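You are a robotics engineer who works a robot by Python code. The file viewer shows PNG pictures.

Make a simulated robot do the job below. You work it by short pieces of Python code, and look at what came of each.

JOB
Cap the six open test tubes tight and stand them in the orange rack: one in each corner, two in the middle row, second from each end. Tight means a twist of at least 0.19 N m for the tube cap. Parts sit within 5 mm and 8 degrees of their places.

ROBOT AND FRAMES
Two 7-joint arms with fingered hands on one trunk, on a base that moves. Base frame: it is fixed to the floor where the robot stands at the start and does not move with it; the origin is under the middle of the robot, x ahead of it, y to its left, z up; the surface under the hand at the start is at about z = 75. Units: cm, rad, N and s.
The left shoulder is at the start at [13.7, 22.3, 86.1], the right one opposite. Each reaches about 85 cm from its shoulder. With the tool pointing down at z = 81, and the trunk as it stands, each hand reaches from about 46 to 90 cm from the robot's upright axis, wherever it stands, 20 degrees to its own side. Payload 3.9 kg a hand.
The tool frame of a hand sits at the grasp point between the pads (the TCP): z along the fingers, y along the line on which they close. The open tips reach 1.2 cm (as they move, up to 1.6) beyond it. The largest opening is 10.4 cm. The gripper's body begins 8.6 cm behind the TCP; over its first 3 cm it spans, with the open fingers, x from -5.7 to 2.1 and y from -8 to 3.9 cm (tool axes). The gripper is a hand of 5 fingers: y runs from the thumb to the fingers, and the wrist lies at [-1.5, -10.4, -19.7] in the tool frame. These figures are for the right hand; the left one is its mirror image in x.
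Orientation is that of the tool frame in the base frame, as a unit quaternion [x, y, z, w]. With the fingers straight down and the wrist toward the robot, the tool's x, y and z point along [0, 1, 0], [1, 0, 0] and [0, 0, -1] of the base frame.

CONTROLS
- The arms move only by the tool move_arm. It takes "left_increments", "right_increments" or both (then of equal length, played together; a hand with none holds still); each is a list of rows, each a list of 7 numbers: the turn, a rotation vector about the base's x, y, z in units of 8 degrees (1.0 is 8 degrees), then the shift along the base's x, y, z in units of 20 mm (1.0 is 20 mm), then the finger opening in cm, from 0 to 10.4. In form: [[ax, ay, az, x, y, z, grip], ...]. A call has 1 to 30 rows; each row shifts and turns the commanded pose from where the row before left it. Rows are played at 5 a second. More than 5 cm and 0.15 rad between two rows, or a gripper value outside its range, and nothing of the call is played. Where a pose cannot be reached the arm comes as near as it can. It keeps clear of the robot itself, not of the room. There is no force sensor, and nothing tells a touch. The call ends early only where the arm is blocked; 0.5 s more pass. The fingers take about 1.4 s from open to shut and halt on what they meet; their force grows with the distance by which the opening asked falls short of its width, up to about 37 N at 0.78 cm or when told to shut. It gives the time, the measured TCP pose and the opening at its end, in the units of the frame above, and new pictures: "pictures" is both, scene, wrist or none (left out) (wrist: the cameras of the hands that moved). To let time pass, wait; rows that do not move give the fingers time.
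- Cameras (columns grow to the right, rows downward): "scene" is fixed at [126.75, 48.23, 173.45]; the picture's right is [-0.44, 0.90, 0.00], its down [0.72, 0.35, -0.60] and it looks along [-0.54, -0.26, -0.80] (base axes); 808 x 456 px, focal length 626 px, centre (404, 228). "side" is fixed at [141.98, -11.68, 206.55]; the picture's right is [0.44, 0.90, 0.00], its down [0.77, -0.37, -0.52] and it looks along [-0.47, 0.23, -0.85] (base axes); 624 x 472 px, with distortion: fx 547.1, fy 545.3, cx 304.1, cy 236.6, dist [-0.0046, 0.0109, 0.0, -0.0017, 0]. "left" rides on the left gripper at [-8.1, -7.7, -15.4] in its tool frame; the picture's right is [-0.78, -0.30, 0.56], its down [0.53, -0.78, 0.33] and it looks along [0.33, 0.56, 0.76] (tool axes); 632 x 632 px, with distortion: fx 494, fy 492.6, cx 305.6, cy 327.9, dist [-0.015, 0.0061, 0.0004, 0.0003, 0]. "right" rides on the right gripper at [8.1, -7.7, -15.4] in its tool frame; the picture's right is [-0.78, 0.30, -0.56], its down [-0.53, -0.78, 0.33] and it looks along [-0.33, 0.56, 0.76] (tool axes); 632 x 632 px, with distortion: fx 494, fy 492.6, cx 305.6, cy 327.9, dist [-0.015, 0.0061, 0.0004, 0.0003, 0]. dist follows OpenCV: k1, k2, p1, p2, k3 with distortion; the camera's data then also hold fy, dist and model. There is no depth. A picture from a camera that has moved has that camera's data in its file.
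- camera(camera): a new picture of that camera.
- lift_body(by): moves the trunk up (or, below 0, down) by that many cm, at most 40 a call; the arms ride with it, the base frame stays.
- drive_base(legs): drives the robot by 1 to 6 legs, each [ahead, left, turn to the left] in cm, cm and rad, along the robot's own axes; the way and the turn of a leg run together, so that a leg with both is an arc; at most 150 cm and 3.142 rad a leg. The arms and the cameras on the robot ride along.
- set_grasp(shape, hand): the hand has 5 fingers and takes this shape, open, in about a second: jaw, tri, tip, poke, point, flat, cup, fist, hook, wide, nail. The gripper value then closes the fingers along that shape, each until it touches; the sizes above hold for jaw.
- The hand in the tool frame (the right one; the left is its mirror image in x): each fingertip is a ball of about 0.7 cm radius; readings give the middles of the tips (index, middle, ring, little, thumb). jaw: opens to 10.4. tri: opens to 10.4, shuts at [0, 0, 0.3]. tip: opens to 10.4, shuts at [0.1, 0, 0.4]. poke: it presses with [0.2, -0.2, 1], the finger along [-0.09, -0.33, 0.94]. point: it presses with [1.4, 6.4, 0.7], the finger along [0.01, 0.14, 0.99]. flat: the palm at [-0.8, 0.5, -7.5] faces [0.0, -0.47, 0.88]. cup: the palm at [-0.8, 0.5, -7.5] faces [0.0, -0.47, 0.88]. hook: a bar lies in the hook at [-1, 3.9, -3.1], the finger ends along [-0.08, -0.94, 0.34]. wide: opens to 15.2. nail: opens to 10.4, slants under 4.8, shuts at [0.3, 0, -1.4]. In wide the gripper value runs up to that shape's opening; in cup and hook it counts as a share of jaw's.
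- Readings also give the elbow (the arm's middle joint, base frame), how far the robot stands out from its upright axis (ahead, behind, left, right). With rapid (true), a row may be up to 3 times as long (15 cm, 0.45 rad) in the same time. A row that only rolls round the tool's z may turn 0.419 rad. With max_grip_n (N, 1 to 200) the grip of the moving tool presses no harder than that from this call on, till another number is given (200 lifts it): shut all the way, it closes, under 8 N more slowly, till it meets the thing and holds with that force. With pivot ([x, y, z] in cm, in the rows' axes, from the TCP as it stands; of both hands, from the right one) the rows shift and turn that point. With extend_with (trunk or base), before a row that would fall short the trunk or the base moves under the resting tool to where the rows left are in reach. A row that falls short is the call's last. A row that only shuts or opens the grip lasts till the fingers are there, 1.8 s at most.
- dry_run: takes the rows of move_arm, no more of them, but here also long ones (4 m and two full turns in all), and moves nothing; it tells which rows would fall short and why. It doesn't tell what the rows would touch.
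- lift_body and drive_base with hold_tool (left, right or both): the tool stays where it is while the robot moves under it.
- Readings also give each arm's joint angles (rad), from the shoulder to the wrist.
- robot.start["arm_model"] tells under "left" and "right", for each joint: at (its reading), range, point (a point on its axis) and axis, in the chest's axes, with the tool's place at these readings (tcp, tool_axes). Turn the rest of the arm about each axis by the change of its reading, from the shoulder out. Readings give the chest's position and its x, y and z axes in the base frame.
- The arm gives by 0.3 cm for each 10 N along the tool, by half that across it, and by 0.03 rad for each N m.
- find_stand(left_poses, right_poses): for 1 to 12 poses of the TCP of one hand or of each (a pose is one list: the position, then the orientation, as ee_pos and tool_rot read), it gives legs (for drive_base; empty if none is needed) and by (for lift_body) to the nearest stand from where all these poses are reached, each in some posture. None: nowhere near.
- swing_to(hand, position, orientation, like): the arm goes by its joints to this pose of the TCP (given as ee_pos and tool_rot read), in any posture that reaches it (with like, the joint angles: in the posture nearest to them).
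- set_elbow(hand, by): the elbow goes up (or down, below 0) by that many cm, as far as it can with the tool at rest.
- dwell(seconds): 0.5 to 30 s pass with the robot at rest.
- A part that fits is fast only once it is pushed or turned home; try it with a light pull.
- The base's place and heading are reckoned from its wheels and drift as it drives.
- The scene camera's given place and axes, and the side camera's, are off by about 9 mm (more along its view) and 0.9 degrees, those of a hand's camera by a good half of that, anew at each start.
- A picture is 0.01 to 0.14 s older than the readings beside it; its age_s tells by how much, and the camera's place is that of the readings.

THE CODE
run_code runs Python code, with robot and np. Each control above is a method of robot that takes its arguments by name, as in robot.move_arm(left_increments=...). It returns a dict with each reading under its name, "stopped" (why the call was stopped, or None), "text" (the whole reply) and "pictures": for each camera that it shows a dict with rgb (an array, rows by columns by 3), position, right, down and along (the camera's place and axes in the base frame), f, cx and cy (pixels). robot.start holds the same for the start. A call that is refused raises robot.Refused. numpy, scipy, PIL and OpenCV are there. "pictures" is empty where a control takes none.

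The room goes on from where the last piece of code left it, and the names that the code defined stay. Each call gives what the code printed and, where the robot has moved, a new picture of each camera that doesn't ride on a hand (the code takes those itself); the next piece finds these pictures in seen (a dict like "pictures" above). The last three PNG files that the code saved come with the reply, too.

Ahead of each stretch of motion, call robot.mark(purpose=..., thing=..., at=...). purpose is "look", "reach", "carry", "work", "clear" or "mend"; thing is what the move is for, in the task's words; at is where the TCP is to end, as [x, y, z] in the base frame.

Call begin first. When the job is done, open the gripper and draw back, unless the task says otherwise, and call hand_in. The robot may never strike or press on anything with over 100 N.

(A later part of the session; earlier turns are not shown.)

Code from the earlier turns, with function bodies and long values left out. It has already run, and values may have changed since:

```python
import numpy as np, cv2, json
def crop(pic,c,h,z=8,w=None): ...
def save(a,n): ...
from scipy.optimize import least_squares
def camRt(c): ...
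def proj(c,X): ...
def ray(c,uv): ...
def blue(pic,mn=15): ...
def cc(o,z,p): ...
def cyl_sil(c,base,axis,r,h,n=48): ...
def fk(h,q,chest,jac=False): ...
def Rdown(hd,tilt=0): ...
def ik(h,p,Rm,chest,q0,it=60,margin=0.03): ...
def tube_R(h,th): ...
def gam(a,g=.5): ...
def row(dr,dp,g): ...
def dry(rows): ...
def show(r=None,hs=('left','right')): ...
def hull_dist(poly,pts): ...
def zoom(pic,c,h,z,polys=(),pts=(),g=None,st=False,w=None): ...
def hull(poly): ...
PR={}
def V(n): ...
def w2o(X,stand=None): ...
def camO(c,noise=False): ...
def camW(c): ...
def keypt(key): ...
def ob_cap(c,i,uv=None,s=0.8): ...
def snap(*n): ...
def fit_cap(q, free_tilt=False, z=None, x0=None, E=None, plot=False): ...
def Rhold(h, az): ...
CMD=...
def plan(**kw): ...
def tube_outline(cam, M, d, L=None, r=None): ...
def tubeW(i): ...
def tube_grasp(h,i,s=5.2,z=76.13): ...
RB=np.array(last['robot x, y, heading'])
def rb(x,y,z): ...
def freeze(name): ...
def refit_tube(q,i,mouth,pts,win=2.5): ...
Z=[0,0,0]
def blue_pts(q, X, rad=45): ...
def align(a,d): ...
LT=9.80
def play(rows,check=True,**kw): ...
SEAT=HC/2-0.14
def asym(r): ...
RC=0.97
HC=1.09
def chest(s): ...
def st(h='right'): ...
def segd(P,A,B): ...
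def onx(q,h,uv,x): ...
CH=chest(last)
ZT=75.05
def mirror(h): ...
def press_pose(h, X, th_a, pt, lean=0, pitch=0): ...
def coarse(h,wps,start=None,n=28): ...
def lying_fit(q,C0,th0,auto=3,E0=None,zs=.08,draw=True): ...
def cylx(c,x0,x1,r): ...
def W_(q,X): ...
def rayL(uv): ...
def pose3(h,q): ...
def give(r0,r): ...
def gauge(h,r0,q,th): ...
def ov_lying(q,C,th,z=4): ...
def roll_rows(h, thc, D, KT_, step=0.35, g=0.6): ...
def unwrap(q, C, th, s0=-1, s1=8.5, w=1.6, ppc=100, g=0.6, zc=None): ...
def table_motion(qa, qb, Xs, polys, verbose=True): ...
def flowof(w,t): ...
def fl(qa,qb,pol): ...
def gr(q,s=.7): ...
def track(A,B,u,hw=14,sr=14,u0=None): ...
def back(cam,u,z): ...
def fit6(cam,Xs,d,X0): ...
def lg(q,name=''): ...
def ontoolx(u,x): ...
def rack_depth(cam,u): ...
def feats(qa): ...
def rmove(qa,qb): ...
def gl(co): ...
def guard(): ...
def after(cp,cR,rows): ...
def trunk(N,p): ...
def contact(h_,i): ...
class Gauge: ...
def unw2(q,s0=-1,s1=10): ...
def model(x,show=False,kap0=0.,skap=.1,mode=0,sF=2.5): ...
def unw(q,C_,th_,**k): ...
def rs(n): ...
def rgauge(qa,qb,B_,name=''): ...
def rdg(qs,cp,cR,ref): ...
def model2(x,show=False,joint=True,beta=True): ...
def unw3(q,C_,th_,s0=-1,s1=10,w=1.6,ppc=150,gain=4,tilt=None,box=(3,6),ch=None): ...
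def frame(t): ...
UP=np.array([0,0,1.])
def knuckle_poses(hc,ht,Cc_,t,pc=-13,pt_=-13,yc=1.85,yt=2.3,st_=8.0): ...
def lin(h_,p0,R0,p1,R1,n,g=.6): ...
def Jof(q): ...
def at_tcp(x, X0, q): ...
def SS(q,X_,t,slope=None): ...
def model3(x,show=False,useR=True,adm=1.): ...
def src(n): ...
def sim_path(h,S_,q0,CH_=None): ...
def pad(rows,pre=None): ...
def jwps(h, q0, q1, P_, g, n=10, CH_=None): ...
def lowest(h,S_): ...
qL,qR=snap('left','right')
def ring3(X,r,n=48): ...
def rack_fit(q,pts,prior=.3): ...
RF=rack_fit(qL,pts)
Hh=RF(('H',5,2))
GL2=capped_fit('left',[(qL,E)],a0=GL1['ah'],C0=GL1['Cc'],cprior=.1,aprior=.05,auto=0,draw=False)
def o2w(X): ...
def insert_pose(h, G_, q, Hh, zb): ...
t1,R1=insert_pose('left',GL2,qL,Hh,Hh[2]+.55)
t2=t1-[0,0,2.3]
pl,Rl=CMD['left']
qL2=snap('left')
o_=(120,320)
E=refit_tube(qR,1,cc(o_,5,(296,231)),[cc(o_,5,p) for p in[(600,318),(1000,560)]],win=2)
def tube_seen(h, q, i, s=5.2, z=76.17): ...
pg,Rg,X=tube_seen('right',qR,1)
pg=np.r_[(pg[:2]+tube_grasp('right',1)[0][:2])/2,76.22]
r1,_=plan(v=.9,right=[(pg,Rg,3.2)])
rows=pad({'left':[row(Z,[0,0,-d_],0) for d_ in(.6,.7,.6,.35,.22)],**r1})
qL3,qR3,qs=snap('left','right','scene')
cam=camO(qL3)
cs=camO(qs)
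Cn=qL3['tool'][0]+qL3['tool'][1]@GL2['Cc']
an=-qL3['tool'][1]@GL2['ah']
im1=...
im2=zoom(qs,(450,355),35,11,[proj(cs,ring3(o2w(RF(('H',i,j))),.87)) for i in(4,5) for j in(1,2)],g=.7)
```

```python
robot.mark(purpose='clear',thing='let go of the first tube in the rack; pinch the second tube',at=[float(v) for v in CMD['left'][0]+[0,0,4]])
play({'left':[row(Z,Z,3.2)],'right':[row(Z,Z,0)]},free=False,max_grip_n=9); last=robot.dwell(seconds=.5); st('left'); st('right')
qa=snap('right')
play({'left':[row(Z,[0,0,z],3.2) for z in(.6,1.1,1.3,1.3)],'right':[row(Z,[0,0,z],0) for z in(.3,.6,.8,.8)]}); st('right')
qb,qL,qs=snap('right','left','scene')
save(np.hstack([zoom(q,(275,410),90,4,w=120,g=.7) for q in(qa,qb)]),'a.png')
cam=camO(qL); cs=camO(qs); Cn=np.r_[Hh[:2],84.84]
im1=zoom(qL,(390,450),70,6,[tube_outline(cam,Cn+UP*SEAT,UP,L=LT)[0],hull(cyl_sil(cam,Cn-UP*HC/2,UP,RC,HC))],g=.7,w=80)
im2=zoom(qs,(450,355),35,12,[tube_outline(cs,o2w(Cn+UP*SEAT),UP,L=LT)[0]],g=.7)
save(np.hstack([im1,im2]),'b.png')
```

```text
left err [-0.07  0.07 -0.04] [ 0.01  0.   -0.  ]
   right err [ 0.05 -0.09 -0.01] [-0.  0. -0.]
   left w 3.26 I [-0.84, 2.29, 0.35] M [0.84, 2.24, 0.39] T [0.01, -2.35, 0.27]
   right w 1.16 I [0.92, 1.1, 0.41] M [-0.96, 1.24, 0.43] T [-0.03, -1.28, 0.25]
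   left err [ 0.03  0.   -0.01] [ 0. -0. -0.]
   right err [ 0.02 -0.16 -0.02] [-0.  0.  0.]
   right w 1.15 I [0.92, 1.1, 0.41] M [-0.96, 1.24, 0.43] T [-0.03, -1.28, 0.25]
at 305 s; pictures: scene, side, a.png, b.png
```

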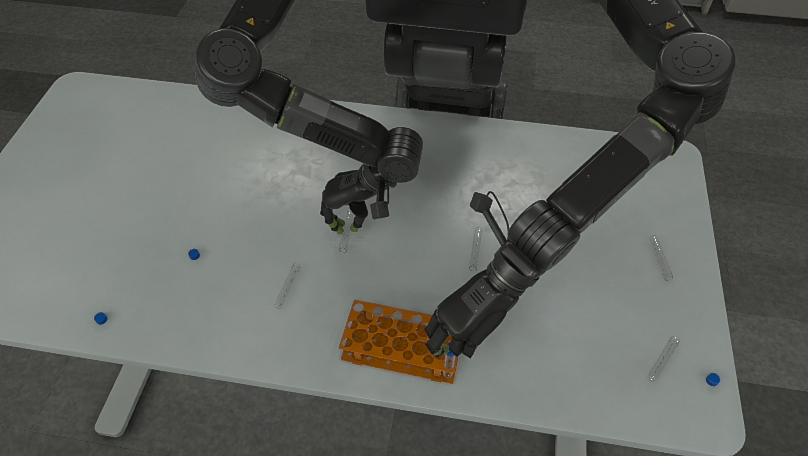

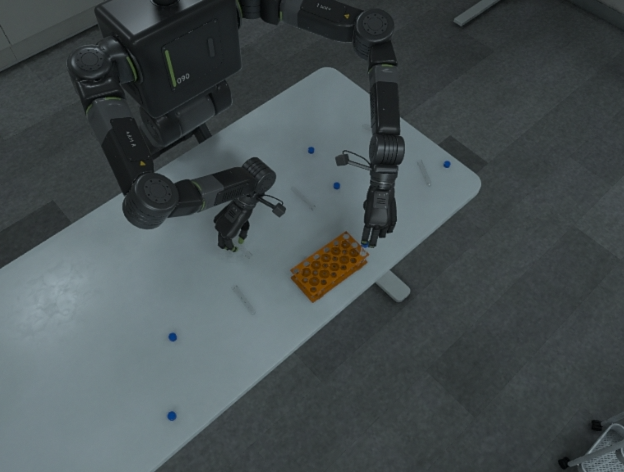

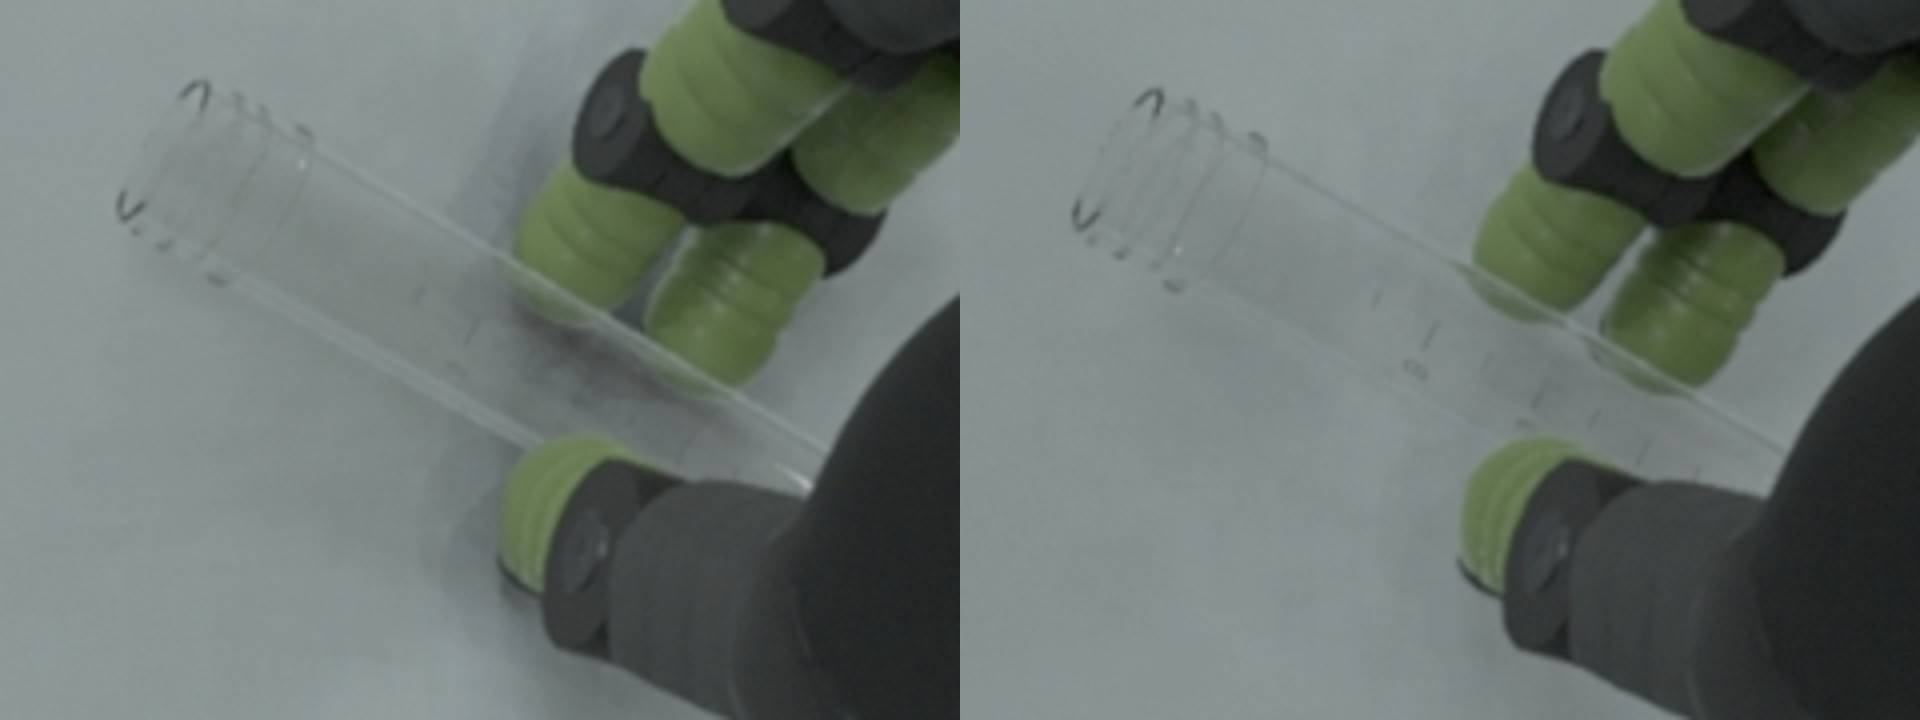

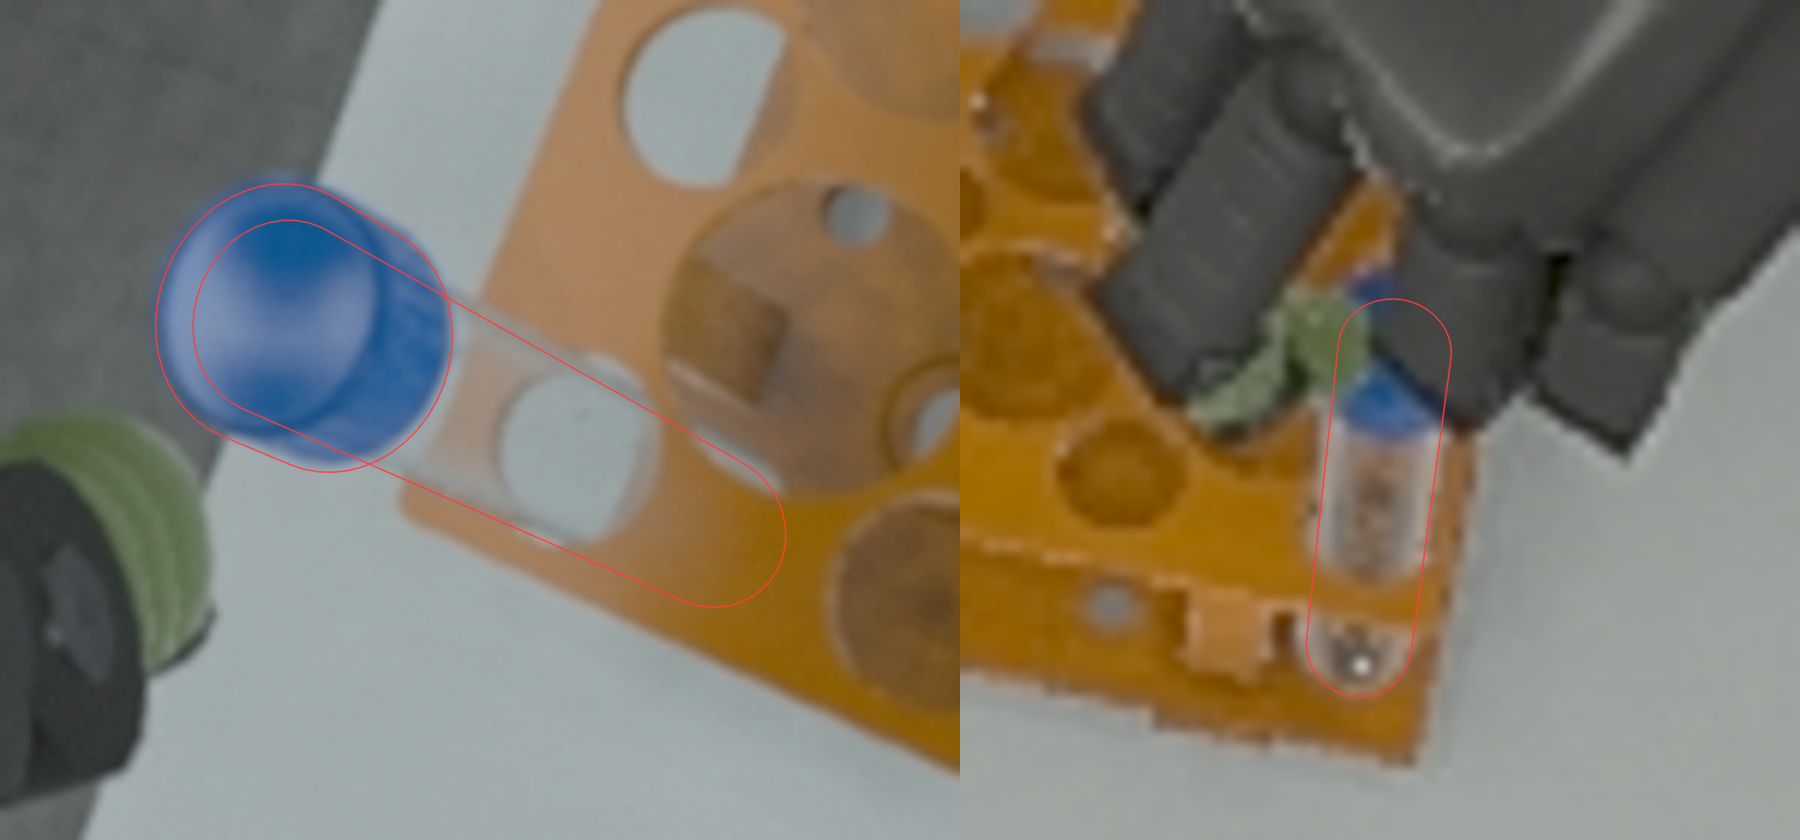

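```python
freeze('T1')
Wp=rb(36,2,86.5); RhR=Rhold('right',RB[2]+np.radians(45))
pr,Rr=CMD['right']; p1=pr+[0,0,3]
q0,_=ik('right',p1,Rr,CH,last['right_joint angles']); q1,ok=ik('right',Wp,RhR,CH,[0.51,0.714,-1.524,1.799,-1.611,-0.628,-2.429]); print(q0,q1,ok)
W=jwps('right',q0,q1,[p1,np.r_[(p1[:2]+Wp[:2])/2+[-2,-1],87],Wp],0)
wpR=[(p1,Rr,0)]+[w[:3] for w in W[:-1]]+[(Wp,RhR,0)]
r1,S=plan(right=wpR); print(len(r1['right']),lowest('right',S['right'][3:]))
C3=w2o(keypt(('C',3))); pl,Rl=CMD['left']
for hd in (10,30,45,55):
    Rc=Rdown(RB[2]+np.radians(hd)); pc=np.r_[C3[:2],76.2]-Rc@[0,.1,0]
    r2,S2=plan(left=[(pl+[-3,1,1],Rl,3.3),(pc+[1,0,9],Rc,3.3),(pc+[0,0,2.6],Rc,3.3)])
    print(hd,len(r2['left']),dry(pad({**r1,**r2}))[:200])
    print(np.round(sim_path('left',S2['left']+[(pc,Rc)],last['left_joint angles'])[-1],2))
```

```text
[ 1.37  0.31 -1.96  1.81 -1.89  1.84  0.01] [ 0.51  0.71 -1.52  1.8  -1.59 -0.62 -2.44] True
22 78.56505206247196
10 12 every row is in reach
[ 1.17  0.93 -2.01  2.08  0.18 -1.17  1.88  1.  ]
30 14 every row is in reach
[ 1.17  0.81 -2.01  2.05  0.32 -1.43  2.17  1.  ]
45 16 every row is in reach
[ 1.17  0.73 -1.97  2.    0.46 -1.58  2.37  1.  ]
55 17 every row is in reach
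[ 1.16  0.68 -1.94  1.96  0.57 -1.65  2.49  1.  ]
at 305 s; pictures: scene, side
```

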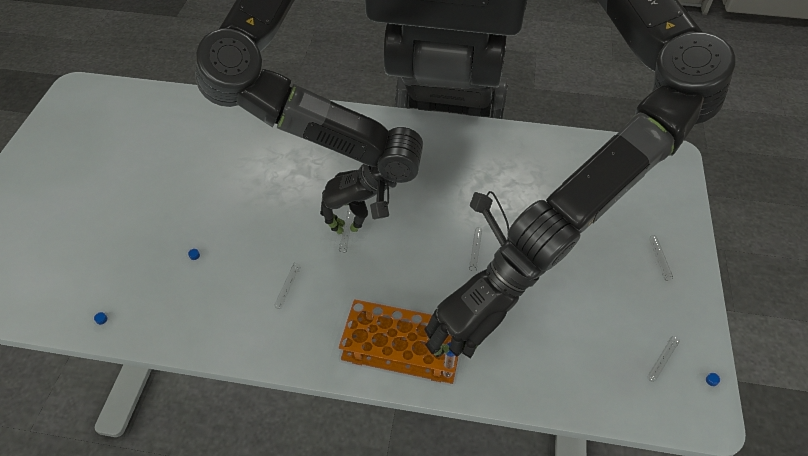

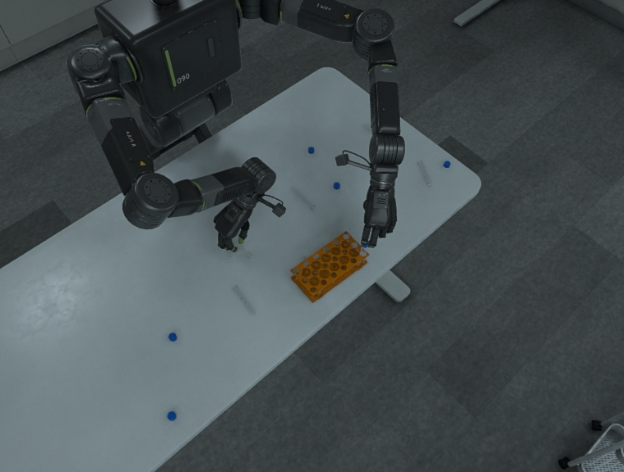

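```python
qh=np.array([0.51,0.714,-1.524,1.799,-1.611,-0.628,-2.429])
for sg in(-1,1):
    q=qh.copy()
    for az in range(45,45+sg*75,sg*10):
        q,ok=ik('right',Wp,Rhold('right',RB[2]+np.radians(az)),CH,q); print(az,np.round(q,2),ok,np.round(fk('right',q,CH)[2][3],0))
pc=Wp+[0,0,6.0]
for sg,end in((1,130),(-1,-330)):
    q=np.array([1.604,.55,-1.911,2.18,.827,-.981,1.091]); 
    for hd in range(-45,end,sg*5):
        q,ok=ik('left',pc,Rdown(RB[2]+np.radians(hd)),CH,q)
        if (hd+45)%30==0 or not ok: print(hd,np.round(q,2),ok)
        if not ok: break
```

```text
45 [ 0.51  0.71 -1.52  1.8  -1.59 -0.62 -2.44] True [ 54. -27.  98.]
35 [ 0.39  0.66 -1.44  1.85 -1.43 -0.75 -2.69] True [ 51. -26.  96.]
25 [ 0.3   0.58 -1.4   1.86 -1.36 -0.92 -2.85] True [ 49. -25.  94.]
15 [ 0.23  0.49 -1.37  1.84 -1.35 -1.09 -2.96] True [ 47. -22.  92.]
5 [ 0.38  0.39 -1.59  1.79 -1.23 -1.45 -2.97] True [ 50. -18.  92.]
-5 [ 0.46  0.27 -1.71  1.72 -1.13 -1.73 -2.97] True [ 52. -14.  92.]
-15 [ 0.48  0.15 -1.73  1.62 -1.07 -1.93 -2.97] True [ 51. -10.  92.]
-25 [ 0.38  0.05 -1.6   1.48 -1.15 -1.98 -2.97] False [48. -7. 90.]
45 [ 0.51  0.71 -1.52  1.8  -1.59 -0.62 -2.44] True [ 54. -27.  98.]
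55 [ 0.65  0.73 -1.62  1.74 -1.85 -0.55 -2.09] True [ 57. -27. 100.]
65 [ 0.84  0.71 -1.79  1.65 -2.12 -0.59 -1.73] True [ 60. -25. 103.]
75 [ 1.    0.65 -1.96  1.53 -2.32 -0.7  -1.44] True [ 63. -23. 105.]
85 [ 1.11  0.56 -2.09  1.4  -2.46 -0.85 -1.22] True [ 65. -20. 107.]
95 [ 1.18  0.46 -2.17  1.24 -2.57 -1.02 -1.06] True [ 66. -16. 108.]
105 [ 1.2   0.34 -2.23  1.05 -2.66 -1.21 -0.94] True [ 67. -13. 108.]
115 [ 1.19  0.22 -2.27  0.83 -2.73 -1.42 -0.84] True [ 66.  -9. 107.]
-45 [ 1.59  0.61 -1.9   2.21  0.79 -0.93  1.1 ] True
-15 [ 1.5   0.47 -1.82  2.24  0.68 -1.41  1.65] True
15 [ 1.42  0.29 -1.73  2.15  0.77 -1.82  2.09] True
45 [ 1.48  0.13 -1.77  1.96  1.07 -1.98  2.59] True
75 [ 1.55  0.04 -1.81  1.72  1.41 -1.98  2.97] False
-45 [ 1.59  0.61 -1.9   2.21  0.79 -0.93  1.1 ] True
-75 [ 1.77  0.59 -2.09  2.06  1.36 -0.49  0.24] True
-105 [ 1.63  0.57 -1.91  1.85  2.01 -0.75 -0.84] True
-135 [ 1.55  0.44 -1.79  1.63  2.18 -1.14 -1.39] True
-165 [ 1.54  0.28 -1.78  1.45  2.19 -1.47 -1.81] True
-195 [ 1.55  0.13 -1.8   1.36  2.11 -1.72 -2.2 ] True
-225 [ 1.58  0.03 -1.84  1.39  1.96 -1.85 -2.57] True
-255 [ 1.63 -0.02 -1.89  1.53  1.76 -1.88 -2.92] True
-265 [ 1.55  0.01 -1.8   1.62  1.6  -1.98 -2.97] False
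at 305 s; pictures: none, as the robot has not moved
```

```python
RhR=Rhold('right',RB[2]+np.radians(32))
q1,ok=ik('right',Wp,RhR,CH,[0.39,0.66,-1.44,1.85,-1.43,-0.75,-2.69]); print(q1,ok)
W=jwps('right',q0,q1,[p1,np.r_[(p1[:2]+Wp[:2])/2+[-2,-1],87],Wp],0)
wpR=[(p1,Rr,0)]+[w[:3] for w in W[:-1]]+[(Wp,RhR,0)]
r1,S=plan(right=wpR,w=.125); print(len(r1['right']),lowest('right',S['right'][3:]))
Rc=Rdown(RB[2]+np.radians(45)); pc=np.r_[C3[:2],76.2]-Rc@[0,.1,0]
r2,S2=plan(left=[(pl+[-3,1,1],Rl,3.3),(pc+[1,0,9],Rc,3.3),(pc+[0,0,2.6],Rc,3.3)])
rows=pad({**r1,**r2}); print(len(rows['left']),dry(rows))
robot.mark(purpose='reach',thing='second cap; the right hand stands the second tube up',at=[float(v) for v in pc])
play(rows); show()
qL,qR=snap('left','right')
save(np.hstack([gam(qL['rgb'],.8),gam(qR['rgb'],.8)]),'b.png')
```

```text
[ 0.36  0.64 -1.43  1.85 -1.41 -0.8  -2.75] True
26 78.34308454918754
26 every row is in reach
   right err [-0.06 -0.05  0.23] [-0.01 -0.    0.  ]
   left err [-0.17  0.    0.09] [0. 0. 0.]
t 311.6 stopped None chest [27.04, 9.87, 121.16]
left [59.23 41.55 78.89] x [-0.86  0.5   0.  ] z [-0.  0. -1.] hd 59.9 w 3.33 
   q [1.196, 0.754, -1.932, 2.075, 0.497, -1.641, 2.344] elb [41.81, 58.71, 110.84] 
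   tips [[-0.9, 2.38, 0.34], [0.84, 2.24, 0.39], [2.53, -0.68, -5.51], [3.58, -0.77, -6.19], [0.01, -2.35, 0.27]]
right [63.79 21.26 86.73] x [-0.    0.01  1.  ] z [ 0.11  0.99 -0.01] hd -6.2 w 0.99 
   q [-0.255, 0.278, -0.571, 1.859, -2.429, -0.108, -2.204] elb [32.14, -20.36, 89.85] 
   tips [[0.92, 1.1, 0.41], [-0.87, 1.09, 0.36], [-2.59, -0.38, -6.58], [-3.68, -0.47, -6.97], [-0.03, -1.28, 0.25]]
at 312 s; pictures: scene, side, b.png
```

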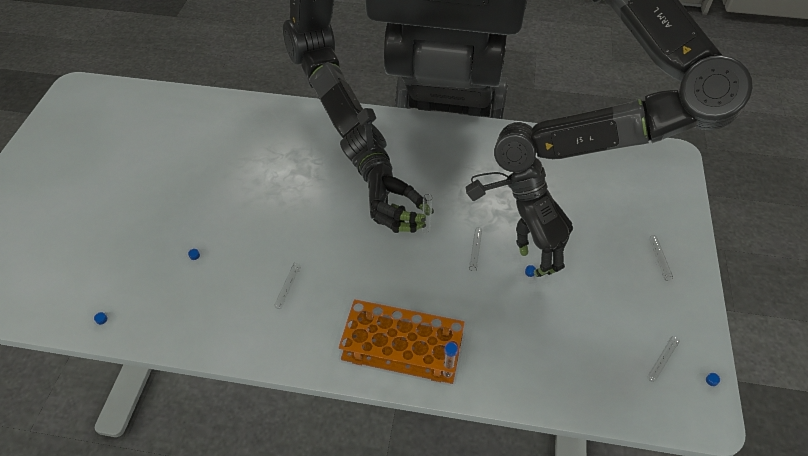

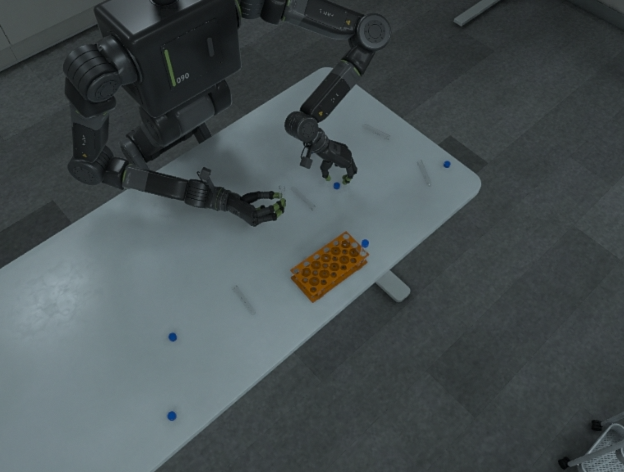

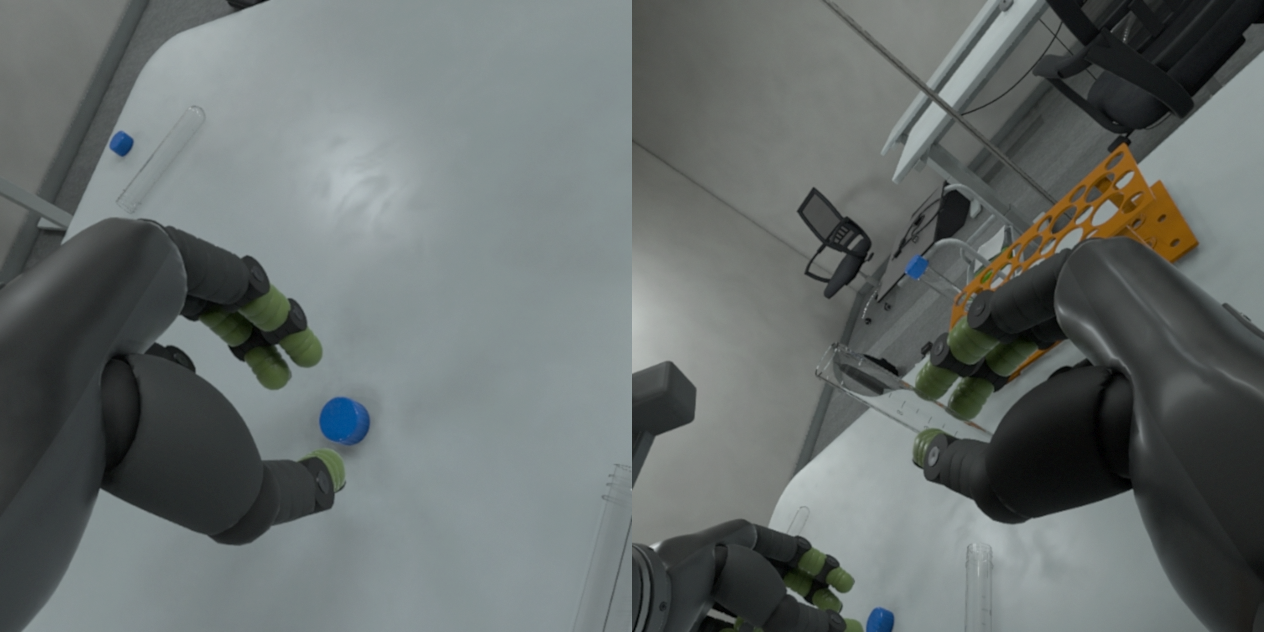

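```python
def cap_seen(q,C0,zt=None):
    cam=camO(q); zt=ZT if zt is None else zt; b=min(blue(q),key=lambda b:np.linalg.norm(np.array(b[:2])-proj(cam,C0)[0])); t,d=ray(cam,np.array(b[:2])); C0=t+d*(zt+HC/2-t[2])/d[2]
    B=blue_pts(q,C0,45)
    s=least_squares(lambda x:np.r_[asym((hull_dist(cyl_sil(cam,x[:3]-UP*HC/2,UP,RC,HC),B)-x[3])/.5)*.4,(x[2]-zt-HC/2)/.06,x[3]/.5],np.r_[C0,0],loss='soft_l1')
    print('cap',s.x,'cost %.1f/%d'%(s.cost,len(s.fun))); return s.x[:3]
def cap_pick_pose(h,q,C,z=76.18):
    p,Rm=CMD[h]; X=p+(C-q['tool'][0])-Rm@[0,.1,0]; zoff=np.clip(p[2]-q['tool'][0][2],-.1,.1)*.5
    return np.r_[X[:2],z+zoff],Rm
print(ZT,V('zt'),qL['tool'][0],CMD['left'][0])
Cs=cap_seen(qL,C3); print(C3)
pc,Rc=cap_pick_pose('left',qL,Cs); print(pc)
rows,S=plan(v=1.2,left=[(pc,Rc,3.3)]); play(rows,free=False)
play({'left':[row(Z,Z,0)]},free=False,max_grip_n=15); last=robot.dwell(seconds=.5); st('left'); qa=snap('left')
play({'left':[row(Z,[0,0,z],0) for z in(.4,.8,1.0)]}); st('left'); qb=snap('left')
save(np.hstack([zoom(q,(315,405),80,5,g=.7) for q in(qa,qb)]),'a.png')
print(fit_cap(qb,free_tilt=True)[:3])
```

```text
75.05 [75.08] [59.24 41.6  79.02] [59.35 41.55 78.83]
cap [59.42 41.81 75.59  0.07] cost 1.9/77
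[59.45 41.63 75.59]
[59.47 41.68 76.13]
   left err [-0.08  0.03  0.1 ] [0. 0. 0.]
   left err [-0.06 -0.03  0.09] [-0.  0.  0.]
   left w 1.28 I [-0.95, 1.11, 0.43] M [0.91, 1.19, 0.3] T [0.02, -1.7, 0.3]
   left err [0.16 0.05 0.08] [ 0. -0.  0.]
   left w 0.97 I [-1.04, 0.94, 0.44] M [0.9, 1.18, 0.4] T [0.06, -1.37, 0.28]
(array([ 0.  , -0.05,  0.53, -0.09,  0.01]), array([0.06, 0.07, 0.13, 0.04, 0.04]), np.float64(0.7289275787263874))
at 315 s; pictures: scene, side, a.png
```

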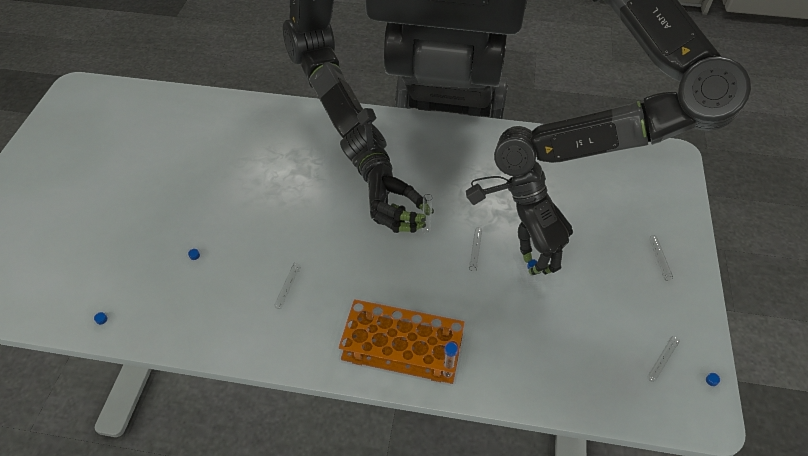

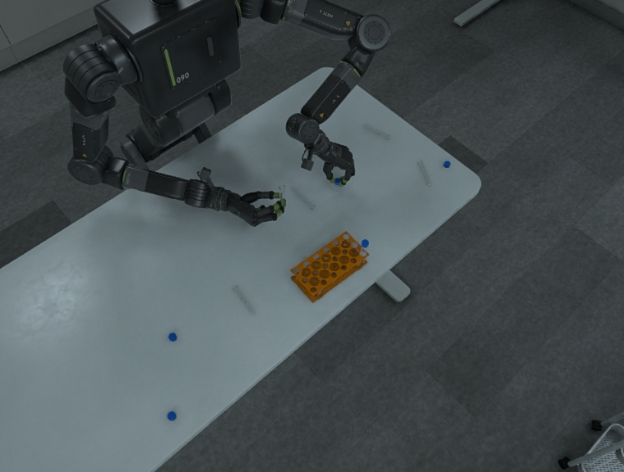

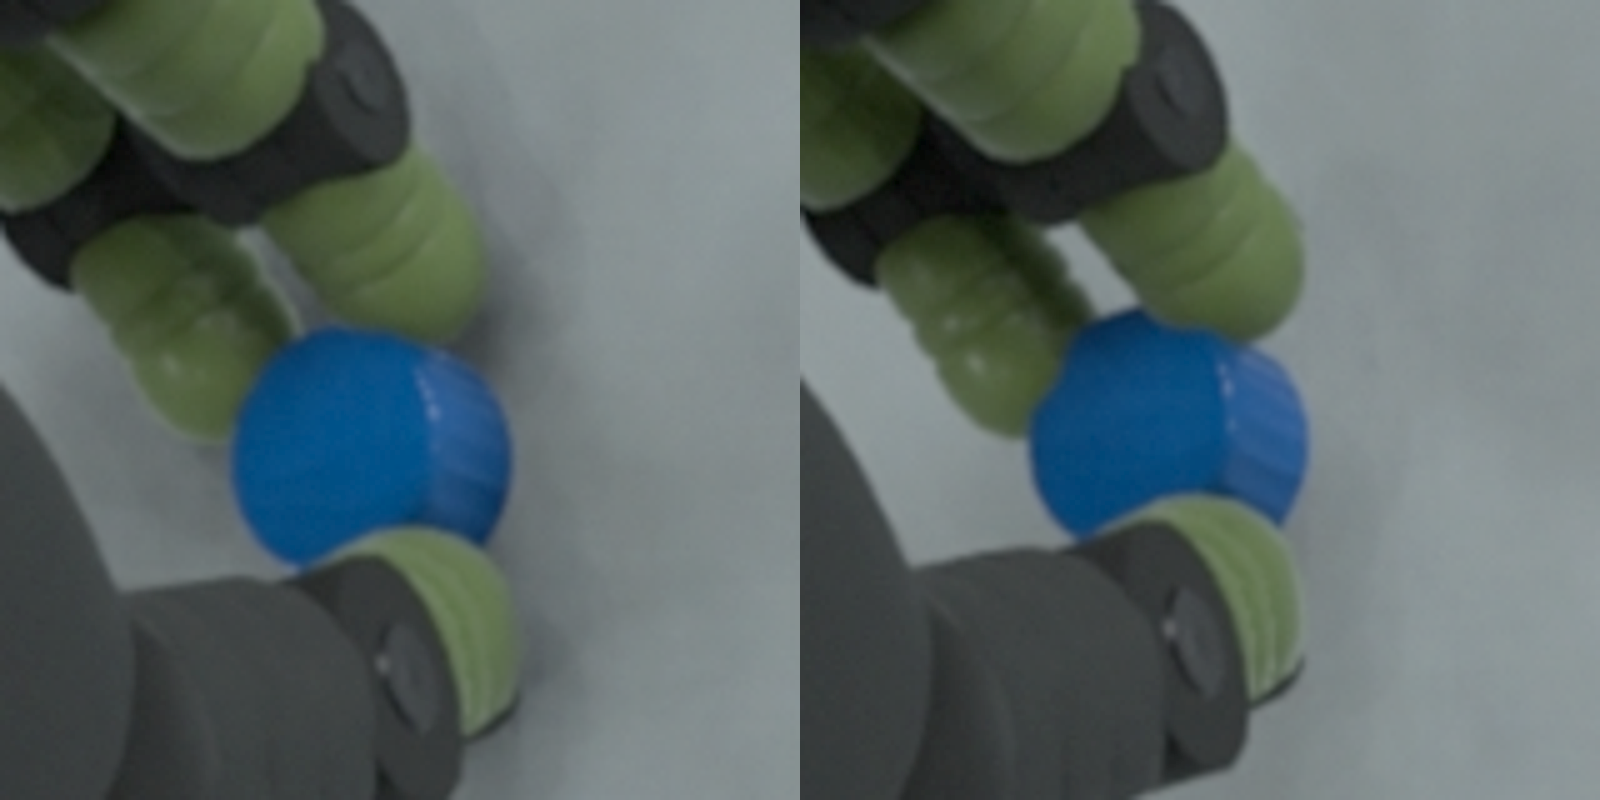

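```python
freeze('C3')
pl,Rl=CMD['left']; Rs=Rdown(RB[2]+np.radians(57))
pr,Rr=qR['tool']; Mg=pr+Rr@[5.2,0,.35]
tp=Mg+[0,0,1.5+HC/2+.55]
robot.mark(purpose='carry',thing='second cap onto the tube',at=[float(v) for v in tp])
rows,S=plan(left=[(np.r_[pl[:2]+(tp-pl)[:2]*.3,92.5],Rs,0),(tp+[-.5,2,.5],Rs,0),(tp,Rs,0)]); print(len(rows['left']),dry(rows))
play(rows); show()
qL,qR=snap('left','right')
save(np.hstack([zoom(qR,(205,365),75,6,g=.7),zoom(qL,(350,430),75,6,g=.7)]),'b.png')
```

```text
10 every row is in reach
   left err [-0.07 -0.08  0.05] [-0. -0. -0.]
t 318.2 stopped None chest [27.14, 9.75, 121.12]
left [63.84 21.61 94.58] x [-0.95  0.32 -0.  ] z [ 0. -0. -1.] hd 71.6 w 1.02 
   q [1.693, 0.061, -1.881, 1.902, 1.365, -1.859, 2.813] elb [56.79, 40.97, 123.61] 
   tips [[-0.99, 1.04, 0.4], [0.77, 1.2, 0.24], [2.51, -0.4, -6.65], [3.67, -0.6, -7.06], [0.06, -1.55, 0.22]]
right [63.81 21.32 86.67] x [-0.  0.  1.] z [ 0.11  0.99 -0.  ] hd -6.2 w 0.98 
   q [-0.255, 0.276, -0.569, 1.861, -2.428, -0.105, -2.208] elb [32.32, -20.07, 89.72] 
   tips [[0.92, 1.1, 0.41], [-0.87, 1.09, 0.36], [-2.59, -0.38, -6.58], [-3.68, -0.47, -6.97], [-0.03, -1.28, 0.25]]
at 318 s; pictures: scene, side, b.png
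```

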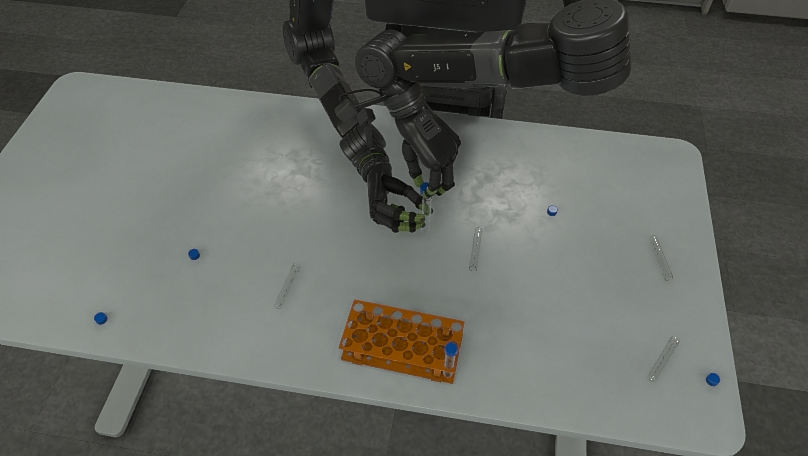

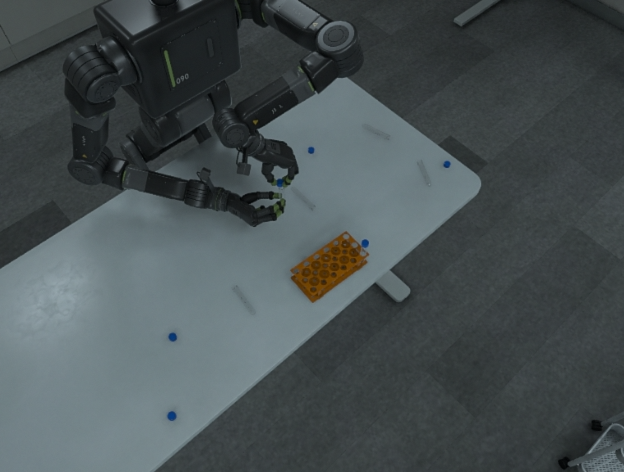

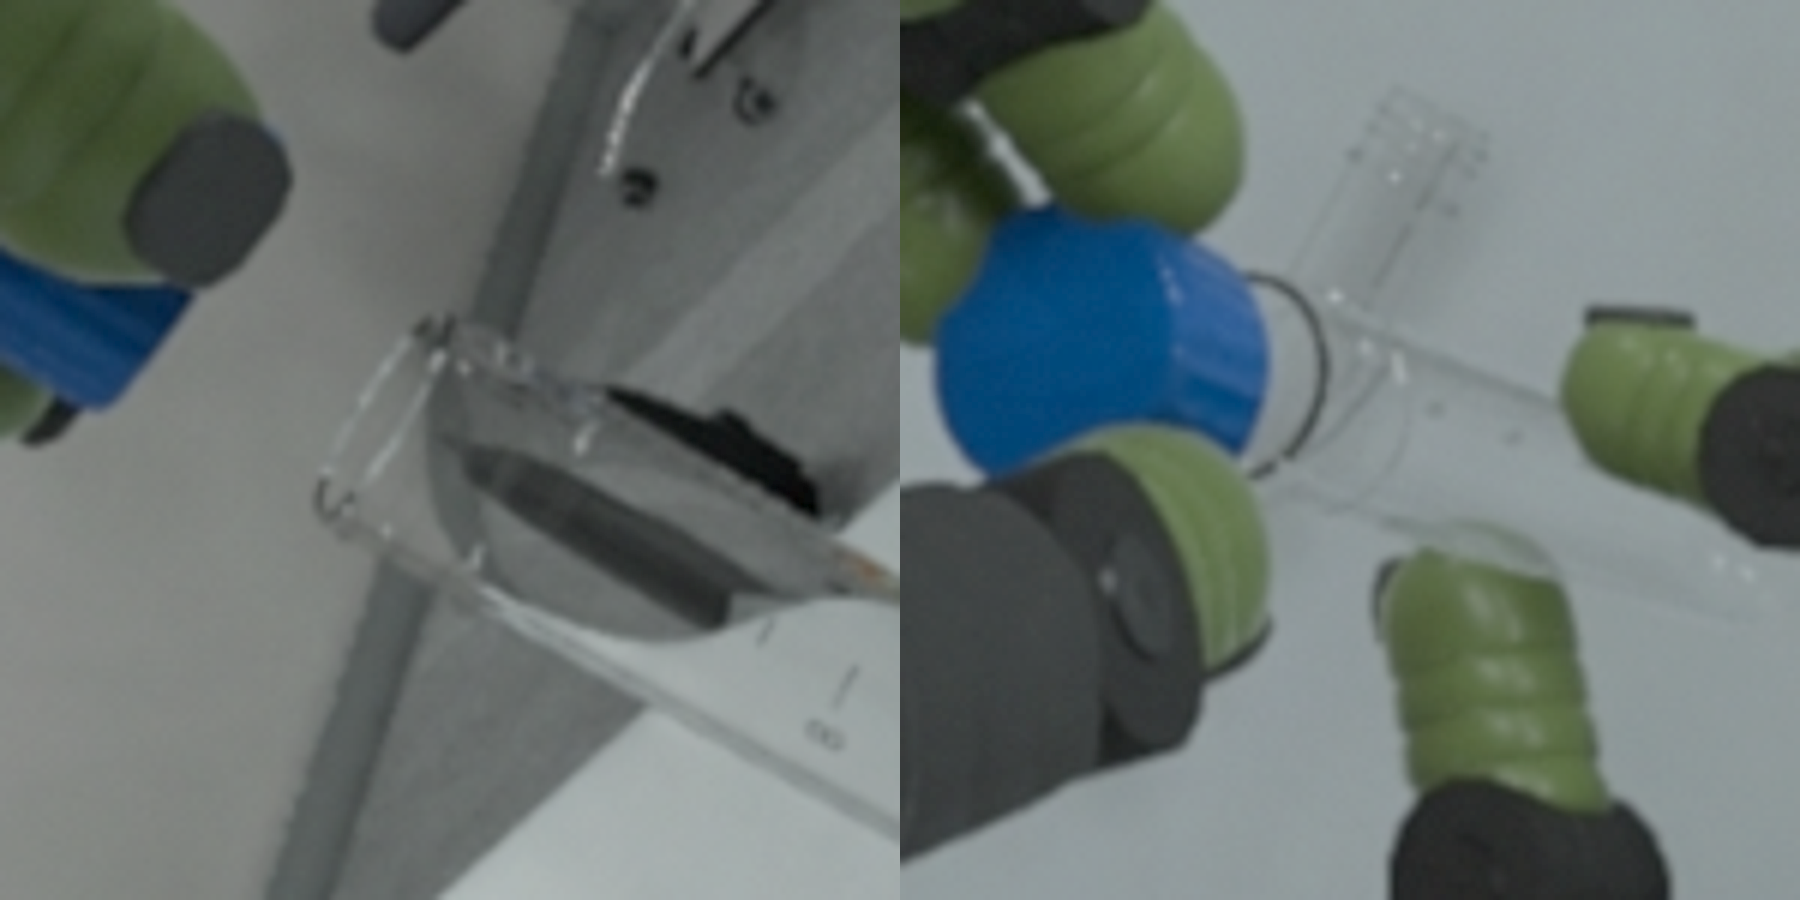

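```python
def enh(q,c,h,z,w=None,gain=3.5,mid=None):
    a=crop(q,c,h,z,w).astype(float); m=np.percentile(a,70) if mid is None else mid
    return np.clip((a-m)*gain+165,0,255).astype(np.uint8)
save(enh(qL,(370,425),45,11,w=65),'a.png')
save(zoom(qR,(215,365),85,6,w=135,g=.7),'b.png')
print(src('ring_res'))
```

```text
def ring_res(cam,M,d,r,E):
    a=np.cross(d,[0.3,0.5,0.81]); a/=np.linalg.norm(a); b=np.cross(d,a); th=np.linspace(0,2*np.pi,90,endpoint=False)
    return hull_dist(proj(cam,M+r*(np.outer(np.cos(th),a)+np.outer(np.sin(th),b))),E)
at 318 s; pictures: a.png, b.png
```

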